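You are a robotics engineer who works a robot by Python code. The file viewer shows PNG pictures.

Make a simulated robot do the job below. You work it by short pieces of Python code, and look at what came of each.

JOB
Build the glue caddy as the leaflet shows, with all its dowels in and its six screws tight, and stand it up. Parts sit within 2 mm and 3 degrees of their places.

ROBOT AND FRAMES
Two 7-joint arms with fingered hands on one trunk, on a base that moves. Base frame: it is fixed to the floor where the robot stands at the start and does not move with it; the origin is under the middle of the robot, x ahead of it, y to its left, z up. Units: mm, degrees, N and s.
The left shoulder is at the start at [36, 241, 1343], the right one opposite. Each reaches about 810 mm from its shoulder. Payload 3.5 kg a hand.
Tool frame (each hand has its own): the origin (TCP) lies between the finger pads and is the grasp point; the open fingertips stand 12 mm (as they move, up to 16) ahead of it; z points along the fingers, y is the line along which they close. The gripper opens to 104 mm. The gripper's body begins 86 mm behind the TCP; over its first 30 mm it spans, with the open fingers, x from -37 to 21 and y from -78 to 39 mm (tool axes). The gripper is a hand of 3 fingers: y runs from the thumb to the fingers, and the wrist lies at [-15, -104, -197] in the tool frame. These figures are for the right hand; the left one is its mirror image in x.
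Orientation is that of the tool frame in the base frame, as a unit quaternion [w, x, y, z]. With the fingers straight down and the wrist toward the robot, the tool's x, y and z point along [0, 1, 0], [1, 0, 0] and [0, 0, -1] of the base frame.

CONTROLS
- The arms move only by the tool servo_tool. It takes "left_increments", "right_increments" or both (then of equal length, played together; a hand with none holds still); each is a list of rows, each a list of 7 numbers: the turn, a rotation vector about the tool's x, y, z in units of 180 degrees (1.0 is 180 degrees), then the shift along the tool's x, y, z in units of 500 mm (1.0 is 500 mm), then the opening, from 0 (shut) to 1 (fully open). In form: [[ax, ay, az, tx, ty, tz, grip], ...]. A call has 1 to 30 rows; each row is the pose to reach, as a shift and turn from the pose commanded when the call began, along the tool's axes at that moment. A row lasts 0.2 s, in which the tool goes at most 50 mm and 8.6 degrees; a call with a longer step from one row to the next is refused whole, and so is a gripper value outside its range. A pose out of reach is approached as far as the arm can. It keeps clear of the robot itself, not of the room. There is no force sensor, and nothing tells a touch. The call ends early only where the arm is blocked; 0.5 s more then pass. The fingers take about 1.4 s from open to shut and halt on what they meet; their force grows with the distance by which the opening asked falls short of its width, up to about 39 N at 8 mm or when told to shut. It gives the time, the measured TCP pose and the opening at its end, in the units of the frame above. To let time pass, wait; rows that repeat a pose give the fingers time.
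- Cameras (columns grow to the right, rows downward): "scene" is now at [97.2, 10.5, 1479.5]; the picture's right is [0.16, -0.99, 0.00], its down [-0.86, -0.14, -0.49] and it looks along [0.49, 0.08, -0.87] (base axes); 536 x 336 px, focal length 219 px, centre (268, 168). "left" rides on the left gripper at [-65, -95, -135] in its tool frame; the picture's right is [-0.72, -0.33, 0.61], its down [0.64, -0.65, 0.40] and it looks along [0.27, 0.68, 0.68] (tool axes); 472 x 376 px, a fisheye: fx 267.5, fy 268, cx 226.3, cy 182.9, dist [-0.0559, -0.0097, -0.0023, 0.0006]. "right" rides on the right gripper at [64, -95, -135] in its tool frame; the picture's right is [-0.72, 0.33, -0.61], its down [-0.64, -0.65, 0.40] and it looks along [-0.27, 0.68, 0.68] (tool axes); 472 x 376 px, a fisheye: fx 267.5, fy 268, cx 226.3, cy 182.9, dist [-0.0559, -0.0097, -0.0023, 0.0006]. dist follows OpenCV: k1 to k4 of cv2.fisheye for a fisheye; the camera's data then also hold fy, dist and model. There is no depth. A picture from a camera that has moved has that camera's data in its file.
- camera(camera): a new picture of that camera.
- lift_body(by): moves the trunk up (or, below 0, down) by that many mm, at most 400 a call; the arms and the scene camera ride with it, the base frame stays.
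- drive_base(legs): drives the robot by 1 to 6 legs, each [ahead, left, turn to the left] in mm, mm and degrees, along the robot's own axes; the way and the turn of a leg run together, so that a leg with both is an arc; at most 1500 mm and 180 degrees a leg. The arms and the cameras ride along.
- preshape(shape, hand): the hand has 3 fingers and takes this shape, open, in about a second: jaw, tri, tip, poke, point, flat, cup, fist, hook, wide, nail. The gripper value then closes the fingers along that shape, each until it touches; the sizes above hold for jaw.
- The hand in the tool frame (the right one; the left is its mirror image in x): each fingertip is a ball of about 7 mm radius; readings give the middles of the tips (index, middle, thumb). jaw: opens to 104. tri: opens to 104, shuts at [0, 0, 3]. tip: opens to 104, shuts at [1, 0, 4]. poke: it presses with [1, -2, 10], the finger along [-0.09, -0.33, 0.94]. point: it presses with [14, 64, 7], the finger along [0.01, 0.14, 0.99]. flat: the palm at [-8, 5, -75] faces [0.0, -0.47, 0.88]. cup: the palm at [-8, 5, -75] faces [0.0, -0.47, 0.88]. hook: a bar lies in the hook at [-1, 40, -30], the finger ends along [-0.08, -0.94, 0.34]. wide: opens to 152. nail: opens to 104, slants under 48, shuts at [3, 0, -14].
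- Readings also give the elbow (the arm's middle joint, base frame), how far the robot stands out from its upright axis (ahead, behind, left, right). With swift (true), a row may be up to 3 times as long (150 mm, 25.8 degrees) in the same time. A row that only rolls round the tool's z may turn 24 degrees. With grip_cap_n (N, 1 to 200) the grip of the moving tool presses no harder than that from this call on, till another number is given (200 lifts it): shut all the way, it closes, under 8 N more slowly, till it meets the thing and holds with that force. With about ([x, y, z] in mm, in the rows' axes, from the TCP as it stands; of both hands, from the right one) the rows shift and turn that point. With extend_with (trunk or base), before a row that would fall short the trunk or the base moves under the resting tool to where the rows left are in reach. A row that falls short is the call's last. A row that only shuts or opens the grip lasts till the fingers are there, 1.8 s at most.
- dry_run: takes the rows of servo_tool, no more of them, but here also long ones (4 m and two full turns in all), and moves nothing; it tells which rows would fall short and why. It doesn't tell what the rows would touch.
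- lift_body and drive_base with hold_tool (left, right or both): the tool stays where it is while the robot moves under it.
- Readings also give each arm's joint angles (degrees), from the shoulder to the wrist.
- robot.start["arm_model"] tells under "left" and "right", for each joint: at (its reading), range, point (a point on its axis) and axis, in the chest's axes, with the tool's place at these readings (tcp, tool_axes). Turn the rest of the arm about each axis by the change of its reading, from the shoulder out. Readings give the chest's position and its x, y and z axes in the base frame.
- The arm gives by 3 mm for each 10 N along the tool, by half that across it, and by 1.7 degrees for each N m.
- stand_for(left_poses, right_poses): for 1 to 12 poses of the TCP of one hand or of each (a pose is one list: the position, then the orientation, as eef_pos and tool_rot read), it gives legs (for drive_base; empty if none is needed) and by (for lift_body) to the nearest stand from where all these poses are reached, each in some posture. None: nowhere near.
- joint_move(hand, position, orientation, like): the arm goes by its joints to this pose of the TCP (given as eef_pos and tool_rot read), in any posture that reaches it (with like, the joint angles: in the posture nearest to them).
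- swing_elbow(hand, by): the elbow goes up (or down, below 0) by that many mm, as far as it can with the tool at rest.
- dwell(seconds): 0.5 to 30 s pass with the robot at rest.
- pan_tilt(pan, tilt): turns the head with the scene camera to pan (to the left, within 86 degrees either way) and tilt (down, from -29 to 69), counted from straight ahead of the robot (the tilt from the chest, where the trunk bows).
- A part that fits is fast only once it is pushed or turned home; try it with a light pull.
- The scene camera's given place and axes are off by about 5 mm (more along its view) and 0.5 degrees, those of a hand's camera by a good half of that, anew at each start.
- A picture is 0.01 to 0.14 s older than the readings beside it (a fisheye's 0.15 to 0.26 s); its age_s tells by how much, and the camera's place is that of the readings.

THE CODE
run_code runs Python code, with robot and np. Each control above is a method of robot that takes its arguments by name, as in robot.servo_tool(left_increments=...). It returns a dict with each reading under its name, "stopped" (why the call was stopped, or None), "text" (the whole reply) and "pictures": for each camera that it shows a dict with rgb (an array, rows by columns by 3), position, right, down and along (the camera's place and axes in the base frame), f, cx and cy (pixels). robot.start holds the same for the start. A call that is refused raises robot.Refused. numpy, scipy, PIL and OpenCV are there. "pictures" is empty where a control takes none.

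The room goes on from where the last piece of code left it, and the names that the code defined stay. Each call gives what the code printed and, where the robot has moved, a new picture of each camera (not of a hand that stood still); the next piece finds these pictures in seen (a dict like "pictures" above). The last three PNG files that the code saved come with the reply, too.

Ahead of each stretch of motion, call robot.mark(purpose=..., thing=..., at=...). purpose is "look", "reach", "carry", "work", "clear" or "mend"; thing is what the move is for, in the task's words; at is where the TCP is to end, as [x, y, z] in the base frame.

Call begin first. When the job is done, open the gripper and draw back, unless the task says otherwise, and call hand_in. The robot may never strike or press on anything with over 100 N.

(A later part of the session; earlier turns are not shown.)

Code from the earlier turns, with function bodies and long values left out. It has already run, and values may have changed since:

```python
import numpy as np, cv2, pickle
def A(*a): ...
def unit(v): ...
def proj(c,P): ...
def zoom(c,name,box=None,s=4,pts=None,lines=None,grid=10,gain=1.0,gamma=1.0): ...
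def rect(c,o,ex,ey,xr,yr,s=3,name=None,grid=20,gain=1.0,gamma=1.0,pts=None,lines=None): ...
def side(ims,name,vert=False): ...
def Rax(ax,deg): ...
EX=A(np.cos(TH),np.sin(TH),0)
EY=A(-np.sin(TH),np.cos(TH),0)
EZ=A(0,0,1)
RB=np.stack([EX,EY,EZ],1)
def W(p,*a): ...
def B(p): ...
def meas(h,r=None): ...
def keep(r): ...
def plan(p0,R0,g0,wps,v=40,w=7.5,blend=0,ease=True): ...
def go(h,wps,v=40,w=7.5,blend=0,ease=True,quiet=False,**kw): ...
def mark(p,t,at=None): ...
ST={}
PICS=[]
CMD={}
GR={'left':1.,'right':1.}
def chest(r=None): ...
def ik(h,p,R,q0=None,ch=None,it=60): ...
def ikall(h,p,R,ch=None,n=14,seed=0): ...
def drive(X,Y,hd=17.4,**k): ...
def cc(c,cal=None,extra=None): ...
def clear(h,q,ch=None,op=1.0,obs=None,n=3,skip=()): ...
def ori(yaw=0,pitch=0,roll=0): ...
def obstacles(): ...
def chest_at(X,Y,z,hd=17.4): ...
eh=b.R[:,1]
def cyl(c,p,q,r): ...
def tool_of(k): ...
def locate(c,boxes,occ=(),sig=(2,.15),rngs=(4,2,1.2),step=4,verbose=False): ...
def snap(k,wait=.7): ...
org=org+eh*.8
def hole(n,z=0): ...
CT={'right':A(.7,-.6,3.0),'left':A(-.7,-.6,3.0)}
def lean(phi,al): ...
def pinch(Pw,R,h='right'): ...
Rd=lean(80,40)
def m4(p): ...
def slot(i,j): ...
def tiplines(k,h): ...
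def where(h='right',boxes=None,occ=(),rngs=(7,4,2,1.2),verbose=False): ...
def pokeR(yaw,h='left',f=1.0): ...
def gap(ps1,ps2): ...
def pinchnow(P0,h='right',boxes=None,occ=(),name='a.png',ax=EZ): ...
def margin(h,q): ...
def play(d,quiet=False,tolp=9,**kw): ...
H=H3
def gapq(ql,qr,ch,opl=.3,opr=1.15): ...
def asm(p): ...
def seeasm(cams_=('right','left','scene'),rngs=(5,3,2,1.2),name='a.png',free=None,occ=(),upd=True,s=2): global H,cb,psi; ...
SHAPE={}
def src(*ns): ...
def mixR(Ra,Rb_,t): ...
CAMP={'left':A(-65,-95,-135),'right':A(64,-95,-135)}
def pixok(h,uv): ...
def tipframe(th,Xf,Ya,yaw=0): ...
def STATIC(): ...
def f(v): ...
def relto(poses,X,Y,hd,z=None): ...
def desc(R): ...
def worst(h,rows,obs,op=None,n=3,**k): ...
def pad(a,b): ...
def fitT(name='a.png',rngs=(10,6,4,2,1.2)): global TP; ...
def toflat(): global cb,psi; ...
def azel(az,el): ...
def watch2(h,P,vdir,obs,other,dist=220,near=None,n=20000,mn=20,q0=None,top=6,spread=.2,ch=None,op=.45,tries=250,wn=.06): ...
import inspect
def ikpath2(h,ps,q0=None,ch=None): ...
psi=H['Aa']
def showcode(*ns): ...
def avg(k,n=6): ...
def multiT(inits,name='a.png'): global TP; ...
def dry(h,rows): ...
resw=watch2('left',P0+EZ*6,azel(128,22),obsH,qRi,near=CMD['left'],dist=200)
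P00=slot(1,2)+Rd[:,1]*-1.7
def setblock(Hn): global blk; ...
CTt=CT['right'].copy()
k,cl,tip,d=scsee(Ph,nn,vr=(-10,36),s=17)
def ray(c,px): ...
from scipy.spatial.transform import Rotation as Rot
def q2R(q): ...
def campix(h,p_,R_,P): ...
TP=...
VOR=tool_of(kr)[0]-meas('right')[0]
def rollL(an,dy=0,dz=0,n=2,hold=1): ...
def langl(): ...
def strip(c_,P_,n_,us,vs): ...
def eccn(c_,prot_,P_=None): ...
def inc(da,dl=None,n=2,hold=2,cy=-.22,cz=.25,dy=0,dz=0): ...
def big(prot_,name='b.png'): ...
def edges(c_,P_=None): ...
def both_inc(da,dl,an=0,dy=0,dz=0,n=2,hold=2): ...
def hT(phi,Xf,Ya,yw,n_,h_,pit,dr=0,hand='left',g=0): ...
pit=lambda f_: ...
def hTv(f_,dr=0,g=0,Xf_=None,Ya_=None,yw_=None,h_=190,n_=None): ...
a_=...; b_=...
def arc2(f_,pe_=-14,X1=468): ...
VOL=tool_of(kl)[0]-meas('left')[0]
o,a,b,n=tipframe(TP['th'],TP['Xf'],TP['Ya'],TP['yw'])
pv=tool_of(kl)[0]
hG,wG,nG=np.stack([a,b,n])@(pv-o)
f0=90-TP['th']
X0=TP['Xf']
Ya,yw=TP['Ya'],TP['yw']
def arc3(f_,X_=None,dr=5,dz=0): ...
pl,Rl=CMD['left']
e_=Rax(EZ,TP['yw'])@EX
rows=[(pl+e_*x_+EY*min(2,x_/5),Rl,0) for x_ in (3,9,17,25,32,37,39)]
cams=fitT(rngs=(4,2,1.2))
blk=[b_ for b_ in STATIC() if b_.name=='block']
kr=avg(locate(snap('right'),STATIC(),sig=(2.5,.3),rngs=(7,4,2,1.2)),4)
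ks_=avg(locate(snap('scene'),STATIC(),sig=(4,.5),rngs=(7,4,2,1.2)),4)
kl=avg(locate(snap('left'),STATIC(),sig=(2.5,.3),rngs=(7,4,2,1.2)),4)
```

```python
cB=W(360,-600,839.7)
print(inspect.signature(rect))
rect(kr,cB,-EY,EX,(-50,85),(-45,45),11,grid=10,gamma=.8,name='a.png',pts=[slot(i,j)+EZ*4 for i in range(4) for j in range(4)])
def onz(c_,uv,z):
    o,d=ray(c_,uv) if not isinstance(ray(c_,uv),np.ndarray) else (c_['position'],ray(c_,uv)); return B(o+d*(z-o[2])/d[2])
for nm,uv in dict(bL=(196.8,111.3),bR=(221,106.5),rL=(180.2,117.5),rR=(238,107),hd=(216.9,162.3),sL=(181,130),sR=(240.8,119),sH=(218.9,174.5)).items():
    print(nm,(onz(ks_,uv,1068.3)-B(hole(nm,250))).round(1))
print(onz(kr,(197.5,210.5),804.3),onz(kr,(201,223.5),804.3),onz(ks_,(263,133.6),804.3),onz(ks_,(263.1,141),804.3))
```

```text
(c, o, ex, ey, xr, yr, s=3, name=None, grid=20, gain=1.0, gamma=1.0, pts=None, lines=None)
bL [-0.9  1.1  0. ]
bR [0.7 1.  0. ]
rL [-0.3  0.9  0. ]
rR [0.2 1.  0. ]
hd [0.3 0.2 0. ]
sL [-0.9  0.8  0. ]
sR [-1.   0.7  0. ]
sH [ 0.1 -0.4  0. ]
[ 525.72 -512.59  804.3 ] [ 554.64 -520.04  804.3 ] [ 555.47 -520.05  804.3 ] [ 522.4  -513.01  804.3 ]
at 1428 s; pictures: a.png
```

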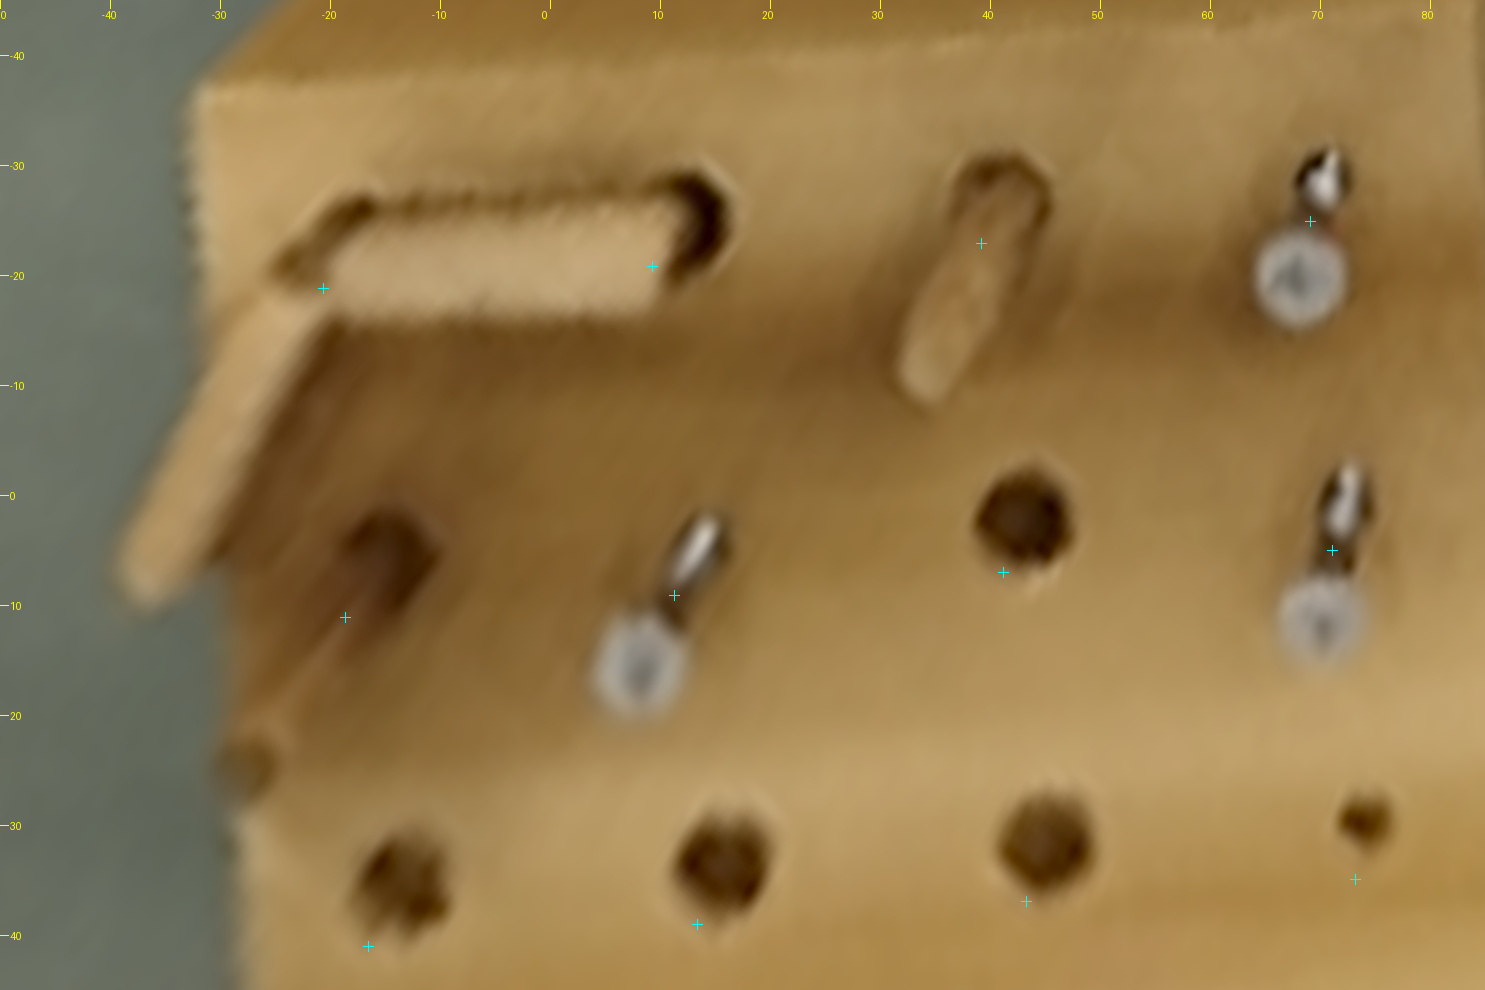

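```python
it=list(PICS.items() if isinstance(PICS,dict) else enumerate(PICS))
res=[]
for i,c_ in enumerate(PICS):
    ft=A(c_['right_fingertips'])
    if ft[0][2]<-6 and ft[2][2]<-6 and abs(ft[0][1])<30 and c_['name']=='left':
        p=A(c_['right_eef_pos']); R=q2R(c_['right_tool_rot']); P=p+R@A(3,0,-14); uv=proj(c_,P); d=np.linalg.norm(P-c_['position'])
        if 0<uv[0]<472 and 0<uv[1]<376: res.append((i,round(c_['t']),round(d),(R.T@unit(c_['position']-P)).round(2).tolist(),ft.round().tolist(),c_['right_opening']))
for r_ in res[::max(1,len(res)//25)]: print(r_)
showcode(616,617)
```

```text
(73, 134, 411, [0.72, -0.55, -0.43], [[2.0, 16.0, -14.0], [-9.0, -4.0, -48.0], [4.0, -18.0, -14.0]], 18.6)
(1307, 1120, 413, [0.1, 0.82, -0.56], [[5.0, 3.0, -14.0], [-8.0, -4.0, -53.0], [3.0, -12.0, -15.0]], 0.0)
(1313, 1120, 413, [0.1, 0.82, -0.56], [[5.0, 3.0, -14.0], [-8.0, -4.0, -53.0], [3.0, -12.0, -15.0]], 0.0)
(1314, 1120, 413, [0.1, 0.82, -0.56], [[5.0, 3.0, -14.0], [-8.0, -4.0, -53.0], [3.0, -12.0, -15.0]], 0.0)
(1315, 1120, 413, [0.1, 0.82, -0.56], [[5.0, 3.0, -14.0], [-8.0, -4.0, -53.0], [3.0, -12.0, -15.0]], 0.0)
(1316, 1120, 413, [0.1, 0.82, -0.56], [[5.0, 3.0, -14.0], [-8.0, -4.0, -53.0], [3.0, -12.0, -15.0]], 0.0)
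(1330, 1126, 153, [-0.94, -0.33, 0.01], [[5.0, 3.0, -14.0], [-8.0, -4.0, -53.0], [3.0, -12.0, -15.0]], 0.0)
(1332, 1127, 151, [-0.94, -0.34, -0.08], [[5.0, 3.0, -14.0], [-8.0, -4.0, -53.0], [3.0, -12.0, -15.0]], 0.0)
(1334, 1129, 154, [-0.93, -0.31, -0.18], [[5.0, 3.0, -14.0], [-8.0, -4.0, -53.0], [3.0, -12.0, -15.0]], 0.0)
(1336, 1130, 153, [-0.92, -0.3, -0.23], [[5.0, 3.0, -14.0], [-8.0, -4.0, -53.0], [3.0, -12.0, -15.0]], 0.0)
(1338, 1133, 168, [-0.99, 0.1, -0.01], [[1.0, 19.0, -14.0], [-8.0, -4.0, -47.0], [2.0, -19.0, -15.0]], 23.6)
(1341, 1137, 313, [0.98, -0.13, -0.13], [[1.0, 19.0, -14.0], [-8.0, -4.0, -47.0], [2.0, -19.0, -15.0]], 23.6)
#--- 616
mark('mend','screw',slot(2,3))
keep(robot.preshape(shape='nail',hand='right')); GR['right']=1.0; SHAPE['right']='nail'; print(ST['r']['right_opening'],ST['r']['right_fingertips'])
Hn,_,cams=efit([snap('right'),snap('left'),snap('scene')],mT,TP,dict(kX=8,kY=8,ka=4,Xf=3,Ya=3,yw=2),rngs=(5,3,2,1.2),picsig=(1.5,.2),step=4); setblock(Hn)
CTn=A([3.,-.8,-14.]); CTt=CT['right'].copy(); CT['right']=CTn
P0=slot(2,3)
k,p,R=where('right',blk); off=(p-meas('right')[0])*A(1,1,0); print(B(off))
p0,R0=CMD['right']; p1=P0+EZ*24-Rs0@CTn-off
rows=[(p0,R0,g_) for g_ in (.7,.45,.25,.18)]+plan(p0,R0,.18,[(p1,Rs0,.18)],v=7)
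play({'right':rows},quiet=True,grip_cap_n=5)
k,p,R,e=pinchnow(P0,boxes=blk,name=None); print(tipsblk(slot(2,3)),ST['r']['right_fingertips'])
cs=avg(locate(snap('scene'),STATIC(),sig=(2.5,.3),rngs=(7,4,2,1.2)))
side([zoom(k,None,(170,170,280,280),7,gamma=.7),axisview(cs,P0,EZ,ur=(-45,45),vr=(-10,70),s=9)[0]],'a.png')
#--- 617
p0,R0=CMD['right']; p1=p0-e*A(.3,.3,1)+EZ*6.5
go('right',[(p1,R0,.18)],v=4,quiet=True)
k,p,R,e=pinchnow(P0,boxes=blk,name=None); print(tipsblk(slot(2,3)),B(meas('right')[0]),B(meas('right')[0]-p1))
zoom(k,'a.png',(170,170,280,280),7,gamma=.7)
at 1428 s; pictures: none, as the robot has not moved
```

```python
ims=[]
for i in (1338,1330):
    c_=PICS[i]; c_=cc(c_); p=A(c_['right_eef_pos']); R=q2R(c_['right_tool_rot'])
    im=rect(c_,p+R@A(3,0,0),R[:,1],R[:,2],(-70,70),(-80,15),7,grid=10,gamma=.6,pts=[p+R@A(t_) for t_ in c_['right_fingertips']]); ims.append(im)
side(ims,'a.png')
res=[]
for i,c_ in enumerate(PICS):
    ft=A(c_['right_fingertips'])
    if c_['right_opening']<25 and ft[1][2]<-25 and ft[0][2]>-2 and c_['name']=='left':
        p=A(c_['right_eef_pos']); R=q2R(c_['right_tool_rot']); P=p; uv=proj(c_,P); d=np.linalg.norm(P-c_['position'])
        if 0<uv[0]<472 and 0<uv[1]<376 and d<230: res.append((i,round(c_['t']),round(d),(R.T@unit(c_['position']-P)).round(2).tolist(),ft.round().tolist()))
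for r_ in res[::max(1,len(res)//8)]: print(r_)
```

```text
(110, 161, 171, [-0.1, 0.69, -0.72], [[0.0, 15.0, 4.0], [-9.0, -4.0, -48.0], [0.0, -16.0, 2.0]])
(130, 186, 186, [0.35, 0.56, -0.75], [[0.0, 15.0, 3.0], [-8.0, -4.0, -48.0], [0.0, -16.0, 3.0]])
(144, 194, 173, [0.34, 0.47, -0.81], [[0.0, 15.0, 3.0], [-8.0, -4.0, -48.0], [0.0, -16.0, 3.0]])
(681, 717, 206, [-0.32, 0.9, -0.3], [[-0.0, 16.0, 3.0], [-8.0, -3.0, -47.0], [-1.0, -17.0, 3.0]])
(721, 767, 175, [0.91, -0.16, 0.38], [[2.0, 0.0, 3.0], [-9.0, -4.0, -47.0], [6.0, -3.0, -41.0]])
(1144, 1025, 212, [0.99, 0.13, -0.03], [[2.0, 0.0, 3.0], [-9.0, -3.0, -47.0], [7.0, -3.0, -41.0]])
(1191, 1056, 205, [0.69, 0.15, 0.71], [[4.0, -1.0, 3.0], [-9.0, -3.0, -47.0], [7.0, -3.0, -41.0]])
(1210, 1061, 179, [0.83, 0.27, 0.5], [[2.0, 0.0, 3.0], [-9.0, -3.0, -47.0], [7.0, -3.0, -41.0]])
(1217, 1062, 180, [0.82, 0.26, 0.5], [[2.0, 3.0, 4.0], [-9.0, -3.0, -47.0], [7.0, -3.0, -41.0]])
at 1428 s; pictures: a.png
```

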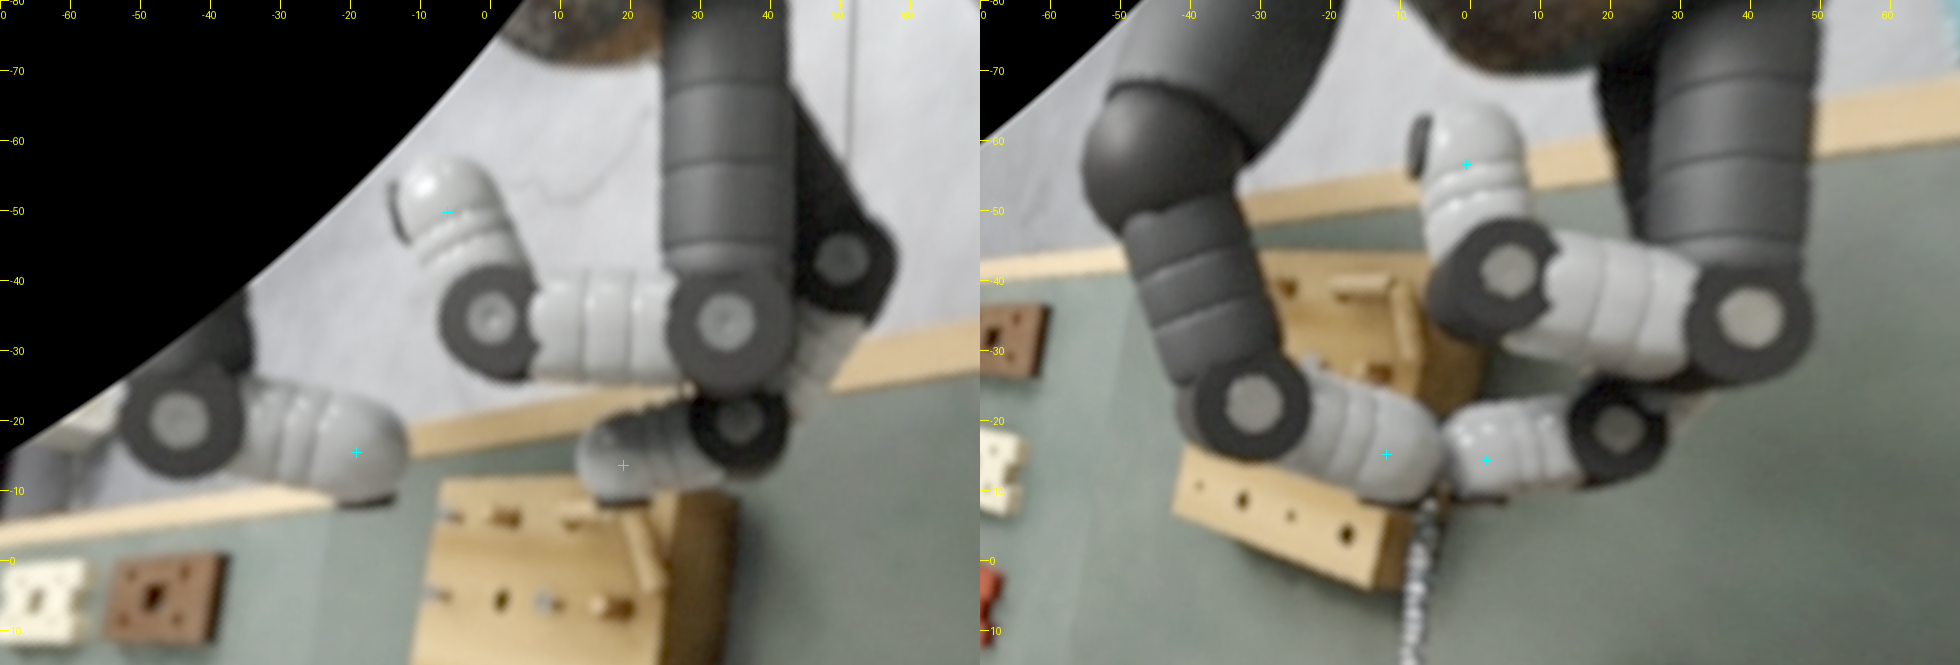

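```python
TOP=250.0
def top(n_): return hole(n_,TOP)
LAc=W(339,-597,839.6); LBc=W(354.3,-570.7,839.6); LCc=W(540,-516.3,804.3)
CTd=A([3.,-.8,-11.8])
tasks={'p10':(pinch(slot(1,0)+EZ*9,lean(30,40)),lean(30,40)),'p10b':(pinch(slot(1,0)+EZ*9,lean(30,20)),lean(30,20)),'p02':(pinch(slot(0,2)+EZ*9,Rd),Rd),
 'LB':(LBc+EZ*-12,lean(120,6)),'LA':(LAc-EZ*12,lean(3,6)),'LC':(LCc-EZ*12,lean(75.5,6)),
 'rL':(top('rL')+EZ*20,Rd),'bL':(top('bL')+EZ*20,Rd)}
print(desc(lean(160,84)),(RB.T@lean(160,84)).round(2))
for n_,azs in (('bR',(60,75)),('rR',(30,60)),('hd',(30,60))):
    for az_ in azs: tasks[n_+str(az_)]=(top(n_)+EZ*15+lean(az_+90,84)[:,2]*12,lean(az_+90,84))
for n_ in ('rL','hd','bR'): tasks['k'+n_]=(top(n_)+EZ*10,pokeR(65,'right'))
print(list(tasks))
for st in ((-22.7,-405.6,3.8),(-78,-423,17),(-40,-460,22),(-10,-500,30)):
    ch=chest_at(st[0],st[1],1340,st[2]); out=[]
    for k_,(p_,R_) in tasks.items():
        s_=ikall('right',p_,R_,ch,n=2); out.append('%s:%s'%(k_,round(s_[0][0]) if s_ else '-'))
    print(st,' '.join(out))
```

```text
y az 160 el 0 | z az 70 tilt 84 [[-0.04 -0.94  0.34]
 [-0.1   0.34  0.93]
 [-0.99  0.   -0.1 ]]
['p10', 'p10b', 'p02', 'LB', 'LA', 'LC', 'rL', 'bL', 'bR60', 'bR75', 'rR30', 'rR60', 'hd30', 'hd60', 'krL', 'khd', 'kbR']
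(-22.7, -405.6, 3.8) p10:20 p10b:28 p02:45 LB:30 LA:23 LC:- rL:10 bL:16 bR60:15 bR75:- rR30:19 rR60:20 hd30:13 hd60:14 krL:10 khd:26 kbR:22
(-78, -423, 17) p10:24 p10b:32 p02:45 LB:32 LA:26 LC:- rL:19 bL:25 bR60:25 bR75:- rR30:28 rR60:26 hd30:27 hd60:16 krL:19 khd:29 kbR:31
(-40, -460, 22) p10:20 p10b:29 p02:35 LB:34 LA:20 LC:- rL:19 bL:25 bR60:27 bR75:20 rR30:28 rR60:29 hd30:21 hd60:19 krL:22 khd:21 kbR:35
(-10, -500, 30) p10:16 p10b:23 p02:28 LB:37 LA:12 LC:30 rL:21 bL:27 bR60:27 bR75:24 rR30:31 rR60:27 hd30:17 hd60:21 krL:26 khd:14 kbR:39
at 1428 s; pictures: none, as the robot has not moved
```

```python
S13=(-15,-490,28); ch13=chest_at(S13[0],S13[1],1340,S13[2])
out=[];QS={}
for k_,(p_,R_) in tasks.items():
    s_=ikall('right',p_,R_,ch13,n=2); out.append('%s:%s'%(k_,round(s_[0][0]) if s_ else '-'))
    if s_: QS[k_]=s_[0][1]
print(' '.join(out))
obsF=[o_ for o_ in obstacles()]+asm(H)+[m4(H)[0]]
cF=(top('bR')+top('bL'))/2+eh*4
for k_ in ('rL','bL','bR60','rR60','krL'): print(k_,QS[k_].round(),clear('right',QS[k_],ch13,.1,obsF,n=2))
resw=watch2('left',cF+EZ*6,azel(150,22),obsF,QS['rL'],near=None,dist=190,ch=ch13,top=8,spread=.22,op=.2)
```

```text
p10:17 p10b:24 p02:29 LB:36 LA:14 LC:26 rL:21 bL:27 bR60:27 bR75:23 rR30:33 rR60:28 hd30:18 hd60:21 krL:25 khd:15 kbR:38
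rL [ 50.  -2. -61.  94.   9. -76. -13.] [(22, 'thumb', 'railL'), (27, 'thumb', 'bottom')]
bL [ 48.   4. -57. 101.  11. -77. -16.] [(23, 'thumb', 'bottom'), (26, 'fing', 'railL')]
bR60 [ 26.   4. -11.  82. -90.  78.  20.] [(0, 'fing', 'railR'), (0, 'palm', 'railR')]
rR60 [ 22.   5.  -4.  88. -91.  84.  21.] [(-2, 'fing', 'railR'), (1, 'thumb', 'railR')]
krL [ 43.   2. -41.  89.  40. -62.  -5.] [(14, 'thumb', 'bottom'), (14, 'thumb', 'railL')]
Traceback (most recent call last):
  File "code796", line 10, in <module>
    resw=watch2('left',cF+EZ*6,azel(150,22),obsF,QS['rL'],near=None,dist=190,ch=ch13,top=8,spread=.22,op=.2)
  File "code361", line 7, in watch2
    R=Rs[i]; p=P+D[i]*dd[i]-R@CAMP[h]; c=pixok(h,campix(h,p,R,P))+np.degrees(np.arccos(np.clip(D[i]@vdir,-1,1)))+abs(dd[i]-dist)*.2
                                         ~~~~~^^^^^^^^^^^^^^^^^^^
  File "code208", line 7, in pixok
    if h=='left': return max(0,255-u)+max(0,u-400)+max(0,70-v)+max(0,v-(175 if u<290 else 300))*.5
                         ~~~^^^^^^^^^
ValueError: The truth value of an array with more than one element is ambiguous. Use a.any() or a.all()
at 1428 s; pictures: none, as the robot has not moved
```

```python
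_pixok0=pixok
def pixok(h,uv): return _pixok0(h,np.asarray(uv).reshape(-1)[:2])
resw=watch2('left',cF+EZ*6,azel(150,22),obsF,QS['rL'],near=None,dist=190,ch=ch13,top=8,spread=.22,op=.2,tries=400)
print(A(ST['r']['left_joint angles']),[r_[2].round() for r_ in resw])
```

```text
Traceback (most recent call last):
  File "code797", line 3, in <module>
    resw=watch2('left',cF+EZ*6,azel(150,22),obsF,QS['rL'],near=None,dist=190,ch=ch13,top=8,spread=.22,op=.2,tries=400)
  File "code361", line 7, in watch2
    R=Rs[i]; p=P+D[i]*dd[i]-R@CAMP[h]; c=pixok(h,campix(h,p,R,P))+np.degrees(np.arccos(np.clip(D[i]@vdir,-1,1)))+abs(dd[i]-dist)*.2
                                         ~~~~~^^^^^^^^^^^^^^^^^^^
  File "code797", line 2, in pixok
    def pixok(h,uv): return _pixok0(h,np.asarray(uv).reshape(-1)[:2])
                                      ~~~~~~~~~~^^^^
ValueError: setting an array element with a sequence. The requested array has an inhomogeneous shape after 1 dimensions. The detected shape was (2,) + inhomogeneous part.
at 1428 s; pictures: none, as the robot has not moved
```

```python
def pixok(h,uv): return _pixok0(h,uv[0] if isinstance(uv,tuple) else uv)
s_=''.join(inspect.getsource(watch2)).replace("campix(h,p,R,P).round()","campix(h,p,R,P)[0].round()"); exec(s_)
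resw=watch2('left',cF+EZ*6,azel(150,22),obsF,QS['rL'],near=None,dist=190,ch=ch13,top=8,spread=.22,op=.2,tries=400)
print(A(ST['r']['left_joint angles']),[r_[2].round() for r_ in resw])
```

```text
0 12 [ 361. -294. 1013.] y az 26 el -10 | z az -72 tilt 55 cam az 150 el 20 d 243 [353. 118.] 20 (22, 'fing', 'railL') (66, 'fing', 'fing')
1 19 [ 368. -265. 1043.] y az 7 el -2 | z az -86 tilt 34 cam az 148 el 28 d 252 [318.  95.] 21 (30, 'fing', 'railL') (23, 'fing', 'fing')
2 21 [ 400. -239. 1021.] y az 18 el 18 | z az -51 tilt 43 cam az 148 el 13 d 247 [375. 120.] 25 (49, 'thumb', 'railL') (41, 'fing', 'fing')
3 21 [ 383. -280. 1034.] y az 30 el 13 | z az -44 tilt 39 cam az 165 el 21 d 227 [356. 130.] 13 (24, 'fing', 'railL') (25, 'cam', 'cam')
[  32.7   43.8 -111.1  125.5  -59.   -70.6   22.6] [array([ 34.,  61., -68., 124.,  12., -33., 124.]), array([ 53.,  64., -74., 123.,  45., -39.,  77.]), array([ 41.,  64., -75., 119., -19., -30., 125.]), array([ 34.,  54., -68., 131.,  -8., -62., 115.])]
at 1428 s; pictures: none, as the robot has not moved
```

```python
pl,Rl=CMD['left']; pm,Rm=meas('left'); pm=pm-EZ*1
print(dry('left',relto([(pm-EX*10,Rl,.5)],*S13)),dry('right',relto([CMD['right']+(.7,)],*S13)))
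for f_ in (0,.33,.66,1):
    st=A(-22.7,-405.6,3.8)*(1-f_)+A(*S13)*f_; ch=chest_at(st[0],st[1],1340,st[2]); qL=ikpath2('left',[(pm,Rl,.5)],ch=ch)[0]; qR=ikpath2('right',[CMD['right']+(.7,)],ch=ch)[0]
    print(f_,qL[0].round(),round(qL[1],1),qR[0].round(),round(qR[1],1),clear('left',qL[0],ch,.5,[o_ for o_ in obsF if o_.name!='handle'],n=1),clear('right',qR[0],ch,.7,obsF,n=1))
mark('clear','caddy',pm)
play({'left':[(pm,Rl,.25),(pm-EX*3,Rl,.45),(pm-EX*8,Rl,.55)]},quiet=True)
mark('reach','dowel',pinch(slot(1,0)+EZ*9,lean(30,30)))
drive(*S13,hold_tool='both')
cams=seeasm(name='a.png',free=dict(AX=3,AY=3,Aa=2,kX=3,kY=3,ka=2),rngs=(8,5,3,2,1.2)); setblock(H); print({k_:round(float(H[k_]),1) for k_ in ('AX','AY','Aa','kX','kY','ka')})
```

```text
ok ok
0 [ 23.  46. -99. 125. -60. -63.  18.] 0.2 [ 25.  52. -60. 114.  42. -27. -50.] 0.1 [(115, 'fing', 'side')] [(77, 'thumb', 'block')]
0.33 [  27.   48. -101.  125.  -60.  -55.   19.] 0.0 [ 14.  56. -53. 121.  23. -29. -32.] 0.0 [(115, 'fing', 'side')] [(77, 'thumb', 'block')]
0.66 [  32.   49. -102.  123.  -59.  -45.   20.] 0.0 [  8.  61. -55. 127.   0. -32.  -8.] 0.0 [(115, 'fing', 'side')] [(77, 'thumb', 'block')]
1 [  37.   49. -102.  121.  -59.  -35.   22.] 0.1 [ -2.  62. -51. 132. -14. -38.   5.] 0.0 [(115, 'fing', 'side')] [(77, 'thumb', 'block')]
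left bench [ 273.88 -373.7   942.7 ] off [0. 0. 0.] ang [0. 0. 0.] open 55.9 q [46.7, 47.6, -116.2, 123.2, -60.1, -43.6, 27.1] elbow [  79.  -20. 1169.]
right bench [ 338.59 -636.06  929.  ] off [0. 0. 0.] ang [0. 0. 0.] open 71.1 q [-11.6, 57.4, -39.8, 132.7, -8.6, -37.6, -5.5] elbow [  93. -967. 1161.]
t 1432.9 robot bench [ -12.86 -490.81] head 28.5 chest z 1339.7 stopped None
AX=375.33(0.51) AY=-371.40(0.39) Aa=-0.26(0.08) kX=383.92(0.44) kY=-627.56(0.38) ka=-3.81(0.15)
resid [(1948, 605, 0.13), (1949, 442, 0.24), (1950, 323, 0.17)]
{'AX': 375.3, 'AY': -371.4, 'Aa': -0.3, 'kX': 383.9, 'kY': -627.6, 'ka': -3.8}
at 1433 s; pictures: scene, left, a.png
```

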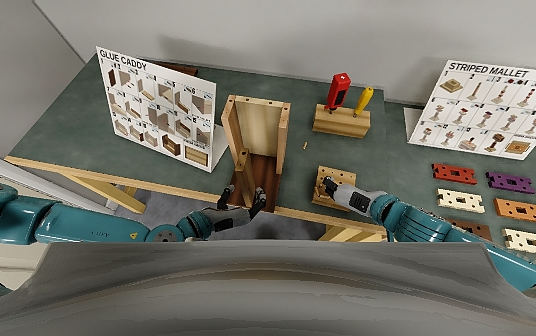

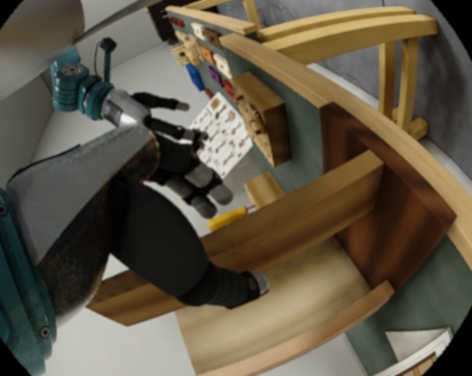

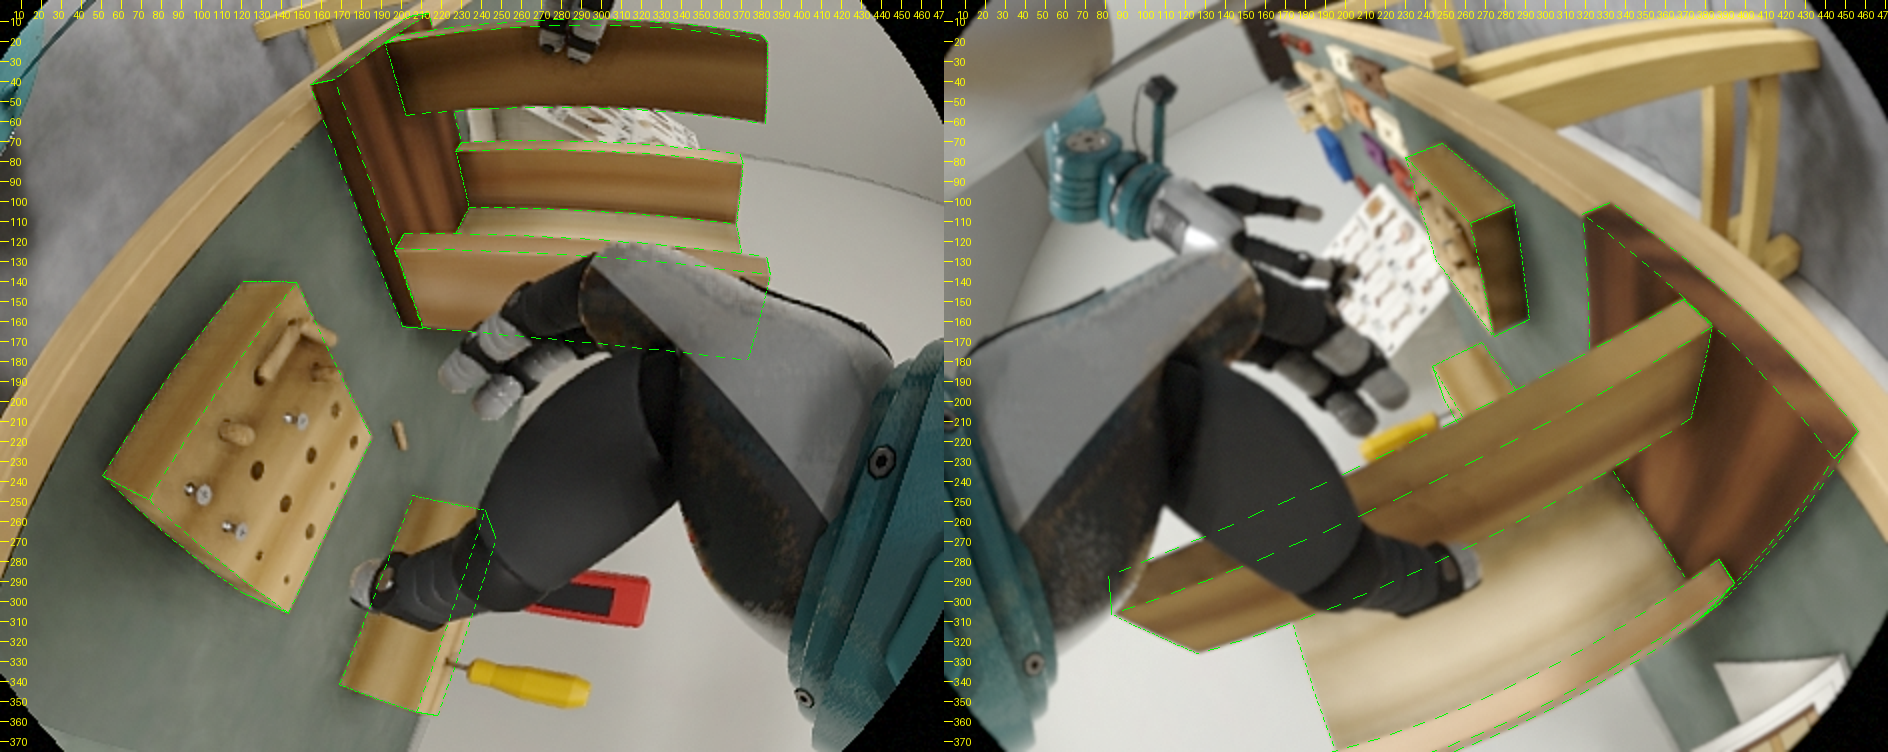

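```python
obsF=[o_ for o_ in obstacles()]+asm(H)+[m4(H)[0]]
pw,Rw,_=resw[0]; pw=pw+EY*6+EZ*6+EX*2
pl,Rl=CMD['left']
best=None
for v1,v2,m1,m2 in (((236,-372,965),(250,-290,1010),.03,.4),((232,-368,975),(240,-280,1020),.05,.45),((232,-368,975),(262,-270,1030),.05,.55)):
    wL=[(W(*v1),mixR(Rl,Rw,m1),.5),(W(*v2),mixR(Rl,Rw,m2),.3),(pw,Rw,.2)]
    rowsL=plan(pl,Rl,.55,wL,blend=15,v=28,w=7.5); w_=worst('left',rowsL[2:],obsF); rr=ikpath2('left',rowsL)
    print(len(rowsL),w_,dry('left',rowsL),rr[-1][0].round(),min(round(margin('left',r_[0])) for r_ in rr))
    if best is None or w_[2][0][0]>best[0]: best=(w_[2][0][0],rowsL)
print(np.degrees(Rot.from_matrix(Rw@Rl.T).magnitude()))
R10=lean(30,38); pa=pinch(slot(1,0)+EZ*24+R10[:,1]*-1.7,R10); pr,Rr=CMD['right']
rowsR=plan(pr,Rr,1,[(pa+EZ*25,R10,.2),(pa,R10,.15)],v=12,w=6,blend=10); rr=ikpath2('right',rowsR); print(len(rowsR),dry('right',rowsR),rr[-1][0].round(),min(round(margin('right',r_[0])) for r_ in rr),worst('right',rowsR,obsF),gap(*pad(best[1],rowsR)))
```

```text
25 (np.float64(0.0), 3, [(13, 'fing', 'handle'), (28, 'fing', 'railL'), (44, 'thumb', 'railL')]) ok [  3.  44. -25. 125.  35. -44.  81.] 3
24 (np.float64(0.2), 1, [(21, 'fing', 'handle'), (28, 'fing', 'railL'), (44, 'thumb', 'railL')]) ok [  3.  44. -25. 125.  35. -44.  81.] 1
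24 (np.float64(0.1), 2, [(9, 'fing', 'handle'), (28, 'fing', 'railL'), (44, 'thumb', 'railL')]) ok [  3.  44. -25. 125.  35. -44.  81.] 2
158.56898106630774
13 ok [ -1.  15. -47. 106. -41. -76.  22.] 11 (np.float64(0.1), 11, [(13, 'thumb', 'block'), (22, 'fing', 'block'), (49, 'palm', 'block')]) (148, 8, 'fing', 'wrist')
at 1433 s; pictures: scene
```

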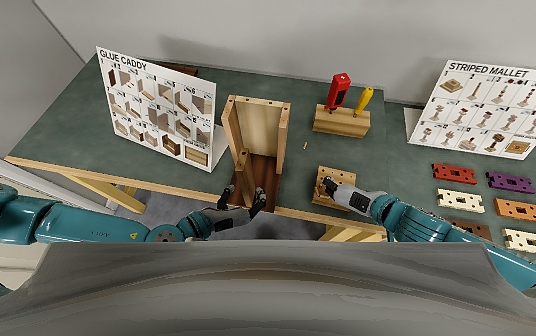

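```python
cF=(top('bR')+top('bL'))/2+eh*4
qrL=ikall('right',top('rL')+EZ*20,Rd,chest(),n=2)[0][1]
resw=watch2('left',cF+EZ*6,azel(145,22),obsF,qrL,near=CMD['left'],dist=190,top=8,spread=.25,op=.2,tries=600,n=60000,wn=.02)
for pw,Rw,q_ in resw: print(round(np.degrees(Rot.from_matrix(Rw@Rl.T).magnitude())),q_.round(),[campix('left',pw,Rw,top(n_))[0].round().tolist() for n_ in ('rL','bL','bR','rR','hd')])
```

```text
at 1433 s; pictures: none, as the robot has not moved
```

```python
def vis_ok(uv):
    u,v=uv; return max(0,u-440)+max(0,35-v)+max(0,v-300)+(max(0,262-u) if v>105 else max(0,120-u))
def watch3(targets,P,azs,els,ds,obs,others,q0,Rnear,n=4000,tries=150,top_=5,mn=20,mg=8,op=.2,h='left',ch=None,wr=.1,yaws=(-70,50),seed=0,wd=.25):
    rs=np.random.RandomState(seed); cand=[]
    for i in range(n):
        az_,el_,d_=rs.uniform(*azs),rs.uniform(*els),rs.uniform(*ds); D=azel(az_,el_)
        R=ori(rs.uniform(*yaws))@Rax((0,1,0),rs.uniform(-65,65))@Rax((1,0,0),rs.uniform(-70,40))
        p=P+D*d_-R@CAMP[h]
        if (R@unit(A(.27,.68,.68)))@-D<.72: continue
        c=sum(vis_ok(campix(h,p,R,T_)[0]) for T_ in targets)
        if c>0: continue
        cand.append((d_*wd+wr*np.degrees(Rot.from_matrix(R@Rnear.T).magnitude())+abs(az_-np.mean(azs))*.2,p,R,az_,el_,d_))
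    out=[]; print(len(cand))
    for c,p,R,az_,el_,d_ in sorted(cand,key=lambda x:x[0])[:tries]:
        q,ep,ea=ik(h,p,R,q0,ch,it=30)
        if ep>1 or ea>1 or margin(h,q)<mg: continue
        cl_=clear(h,q,ch,op,obs,n=2)[0]
        if cl_[0]<mn: continue
        g=min(gapq(q,o_,ch,op,.2)[0] for o_ in others)
        if g[0]<mn: continue
        print(len(out),round(c),B(p).round(),desc(R),'az %.0f el %.0f d %.0f'%(az_,el_,d_),'rot',round(np.degrees(Rot.from_matrix(R@Rnear.T).magnitude())),round(margin(h,q)),cl_,g,q.round()); out.append((p,R,q))
        if len(out)>=top_: break
    return out
oth=[ikall('right',p_,R_,chest(),n=2)[0][1] for p_,R_ in [(top('rL')+EZ*20,Rd),(top('bL')+EZ*20,Rd),(top('bR')+EZ*15,lean(155,84)),(top('rL')+EZ*10,pokeR(65,'right'))]]
resw=watch3([top(n_)+EZ*6 for n_ in ('rL','bL','bR','rR')],cF+EZ*6,(125,170),(14,36),(180,255),obsF,oth,A(20,55,-50,124,20,-35,90.),Rl,n=30000,tries=900)
```

```text
2135
0 62 [ 529. -255. 1143.] y az -51 el 46 | z az -22 tilt 50 az 126 el 20 d 205 rot 64 44 (67, 'thumb', 'leaf') (20, 'thumb', 'fing') [ 60.  52. -71. 100.  10.   0.  44.]
at 1433 s; pictures: none, as the robot has not moved
```

```python
pw,Rw,_=resw[0]; pw=pw+EY*10+EZ*4-EX*4
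print([campix('left',pw,Rw,top(n_))[0].round().tolist() for n_ in ('rL','bL','bR','rR','hd')])
best=None
for v1,v2,v3 in (((240,-368,1000),(262,-330,1090),(400,-285,1135)),((238,-372,985),(250,-300,1060),(400,-262,1128)),((250,-372,1020),(275,-345,1105),(400,-290,1140))):
    wL=[(W(*v1),mixR(Rl,Rw,.05),.5),(W(*v2),mixR(Rl,Rw,.3),.4),(W(*v3),mixR(Rl,Rw,.75),.25),(pw,Rw,.2)]
    rowsL=plan(pl,Rl,.55,wL,blend=20,v=32,w=7); w_=worst('left',rowsL[2:],obsF); rr=ikpath2('left',rowsL); d1=dry('left',rowsL)
    print(len(rowsL),w_,d1,rr[-1][0].round(),min(round(margin('left',r_[0])) for r_ in rr))
    if d1=='ok' and (best is None or w_[2][0][0]>best[0]): best=(w_[2][0][0],rowsL)
assert best and best[0]>14
rowsL=best[1]
mark('reach','dowel',pa)
keep(robot.preshape(shape='tip',hand='right')); GR['right']=1.; SHAPE['right']='tip'; CT['right']=CTt
k,p,R=where('right',blk); VOR=p-meas('right')[0]; print(VOR)
pa=pinch(slot(1,0)+EZ*25+R10[:,1]*-1.7,R10)-VOR; pr,Rr=CMD['right']
rowsR=plan(pr,Rr,1,[(pa+EZ*28,R10,.2),(pa,R10,.15)],v=9,w=5,blend=10); assert dry('right',rowsR)=='ok'
a_,b_=pad(rowsL,rowsR)
play({'left':a_,'right':b_},grip_cap_n=200)
P00=slot(1,0)+R10[:,1]*-1.7
k,p,R,e=pinchnow(P00,boxes=blk,name='b.png'); zoom(k,'a.png',(130,150,290,300),6,gamma=.7,lines=tiplines(k,'right')+cyl(k,slot(1,0),slot(1,0)+EZ*14,4))
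```

```text
[[411.0, 209.0], [412.0, 166.0], [420.0, 116.0], [428.0, 85.0], [514.0, 27.0]]
17 (np.float64(17.1), 1, [(19, 'fing', 'handle'), (40, 'thumb', 'handle'), (63, 'thumb', 'railL')]) ('5, 6, 7, 8 ', 'joint 4 at its end (1 is at the shoulder)') [ 61.  54. -73. 100.  20.   1.  35.] 1
17 (np.float64(4.1), 1, [(28, 'fing', 'handle'), (45, 'thumb', 'handle'), (66, 'thumb', 'railL')]) ('6 ', 'joint 4 at its end (1 is at the shoulder)') [ 61.  54. -72. 100.  21.   1.  35.] 1
16 (np.float64(21.5), 1, [(12, 'fing', 'handle'), (24, 'thumb', 'handle'), (52, 'palm', 'handle')]) ('4, 5, 6, 7, 8 ', 'joint 4 at its end (1 is at the shoulder)') [ 61.  54. -73. 100.  21.   1.  35.] 1
Traceback (most recent call last):
  File "code803", line 9, in <module>
    assert best and best[0]>14
           ^^^^^^^^^^^^^^^^^^^
AssertionError
at 1433 s; pictures: scene
```

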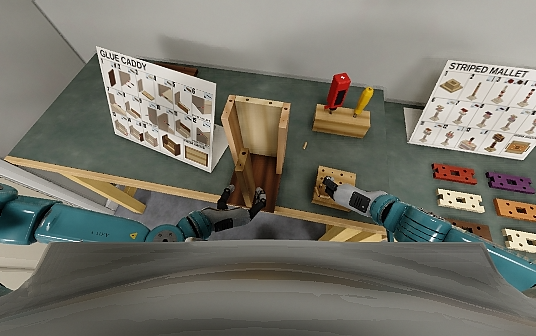

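```python
best=None
for v1,v2,v3 in (((238,-372,960),(250,-295,985),(385,-255,1085)),((236,-368,958),(255,-285,990),(375,-245,1075)),((236,-370,965),(262,-290,1010),(390,-250,1105))):
    wL=[(W(*v1),mixR(Rl,Rw,.02),.5),(W(*v2),mixR(Rl,Rw,.15),.35),(W(*v3),mixR(Rl,Rw,.6),.2),(pw,Rw,.2)]
    rowsL=plan(pl,Rl,.55,wL,blend=18,v=32,w=7); w_=worst('left',rowsL[2:],obsF); rr=ikpath2('left',rowsL); d1=dry('left',rowsL)
    print(len(rowsL),w_,d1,rr[-1][0].round(),min(round(margin('left',r_[0])) for r_ in rr))
    if d1=='ok' and (best is None or w_[2][0][0]>best[0]): best=(w_[2][0][0],rowsL)
assert best and best[0]>14
rowsL=best[1]
mark('reach','dowel',pa)
keep(robot.preshape(shape='tip',hand='right')); GR['right']=1.; SHAPE['right']='tip'; CT['right']=CTt
k,p,R=where('right',blk); VOR=p-meas('right')[0]; print(VOR)
pa=pinch(slot(1,0)+EZ*25+R10[:,1]*-1.7,R10)-VOR; pr,Rr=CMD['right']
rowsR=plan(pr,Rr,1,[(pa+EZ*28,R10,.2),(pa,R10,.15)],v=9,w=5,blend=10); assert dry('right',rowsR)=='ok'
a_,b_=pad(rowsL,rowsR)
play({'left':a_,'right':b_},grip_cap_n=200)
P00=slot(1,0)+R10[:,1]*-1.7
k,p,R,e=pinchnow(P00,boxes=blk,name='b.png'); zoom(k,'a.png',(130,150,290,300),6,gamma=.7,lines=tiplines(k,'right')+cyl(k,slot(1,0),slot(1,0)+EZ*14,4))
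```

```text
16 (np.float64(0.1), 12, [(22, 'fing', 'handle'), (45, 'fing', 'railL'), (50, 'thumb', 'railL')]) ok [ 61.  54. -73. 100.  21.   1.  35.] 12
17 (np.float64(0.1), 12, [(30, 'fing', 'handle'), (46, 'fing', 'railL'), (55, 'thumb', 'handle')]) ok [ 61.  54. -72. 100.  21.   1.  35.] 12
16 (np.float64(0.1), 8, [(23, 'fing', 'handle'), (51, 'thumb', 'handle'), (59, 'fing', 'railL')]) ok [ 61.  54. -72. 100.  20.   1.  35.] 9
[ 0.06  0.6  -0.39]
left bench [ 524.39 -243.46 1146.9 ] off [-0.11  1.07 -0.18] ang [ 0.22  0.05 -0.03] open 19.6 q [75.5, 55.5, -92.3, 99.9, -94.8, -9.4, 157.5] elbow [ 112.   14. 1280.]
right bench [ 370.15 -583.49  862.3 ] off [ 0.04 -1.85 -1.49] ang [-0.15  0.03  0.13] open 15.2 q [-4.3, 12.0, -42.3, 106.7, -43.1, -72.5, 17.7] elbow [  61. -768. 1040.]
t 1437.8 robot bench [ -12.77 -490.84] head 28.5 chest z 1339.5 stopped None
pinch [ 0.01 -1.07 24.63] vis-cmd [ 0.24 -0.5  -0.77] tips [[1.4, 14.9, 3.6], [0.8, -16.2, 2.8]] open 15.2
at 1438 s; pictures: scene, right, left, b.png, a.png
```

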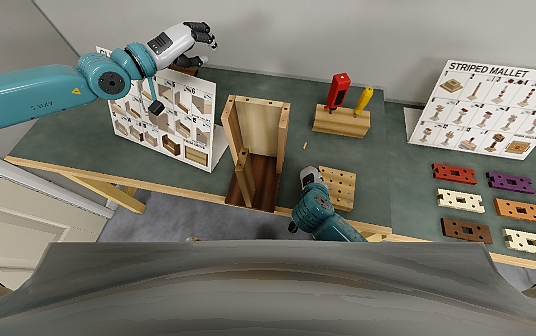

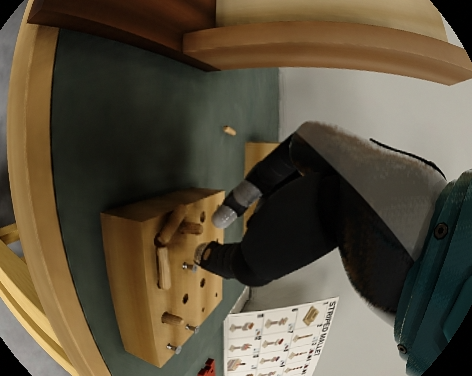

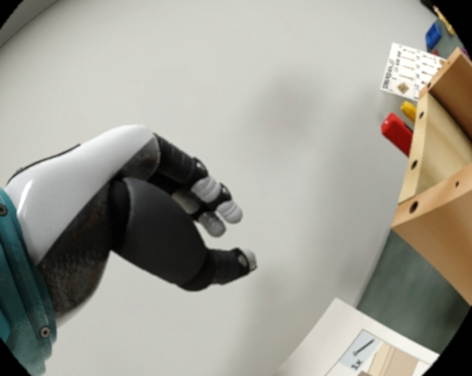

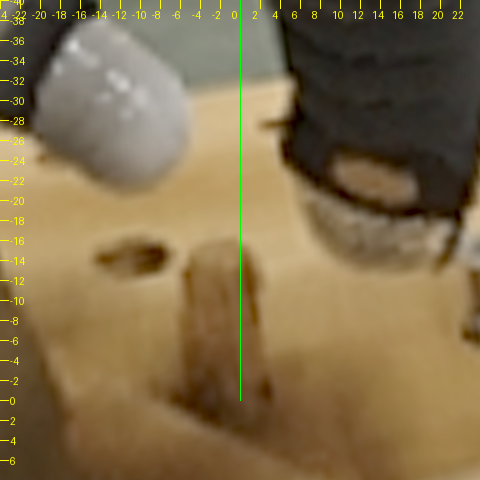

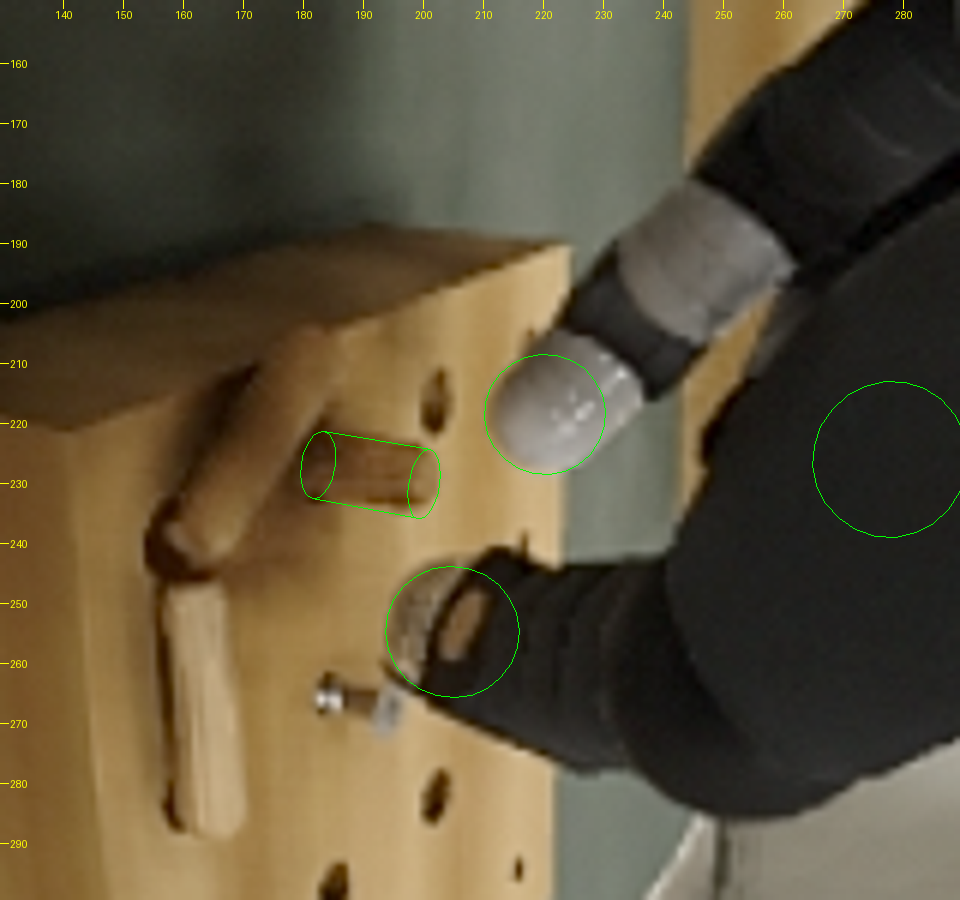

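```python
p1=CMD['right'][0]-e*A(.8,.8,1)+EZ*8.0
go('right',[(p1,R10,.15)],v=4.5,quiet=True)
k,p,R,e=pinchnow(P00,boxes=blk,name='b.png'); print('in tool',R.T@(e*A(1,1,0))); zoom(k,'a.png',(150,170,270,290),7,gamma=.7,lines=tiplines(k,'right')+cyl(k,slot(1,0),slot(1,0)+EZ*14,4))
```

```text
Traceback (most recent call last):
  File "code805", line 2, in <module>
    go('right',[(p1,R10,.15)],v=4.5,quiet=True)
    ~~^^^^^^^^^^^^^^^^^^^^^^^^^^^^^^^^^^^^^^^^^
TypeError: 'numpy.ndarray' object is not callable
at 1438 s; pictures: none, as the robot has not moved
```

```python
def go(h,wps,quiet=False,v=20,w=6,blend=10,**kw):
    return play({h:plan(CMD[h][0],CMD[h][1],GR[h],wps,v=v,w=w,blend=blend)},quiet=quiet,**kw)
print(GR,[n_ for n_ in ('grip','wait','both','crop','sheet','side','zoom','lift','drive','mark','snap','where','tri','ray','hole','slot','lean','pinch','plan','pad','gap','clear','chest','margin','head','top','rect','ring','circ','cyl') if not callable(globals().get(n_))])
go('right',[(p1,R10,.15)],v=4.5,quiet=True)
k,p,R,e=pinchnow(P00,boxes=blk,name='b.png'); print('in tool',R.T@(e*A(1,1,0))); zoom(k,'a.png',(150,170,270,290),7,gamma=.7,lines=tiplines(k,'right')+cyl(k,slot(1,0),slot(1,0)+EZ*14,4))
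```

```text
{'left': 0.2, 'right': 0.15} []
pinch [0.63 0.6  9.23] vis-cmd [0.85 0.3  0.46] tips [[-0.2, 13.1, 3.3], [0.8, -16.2, 2.8]] open 15.3
in tool [ 0.16  0.85 -0.12]
at 1440 s; pictures: scene, right, b.png, a.png
```

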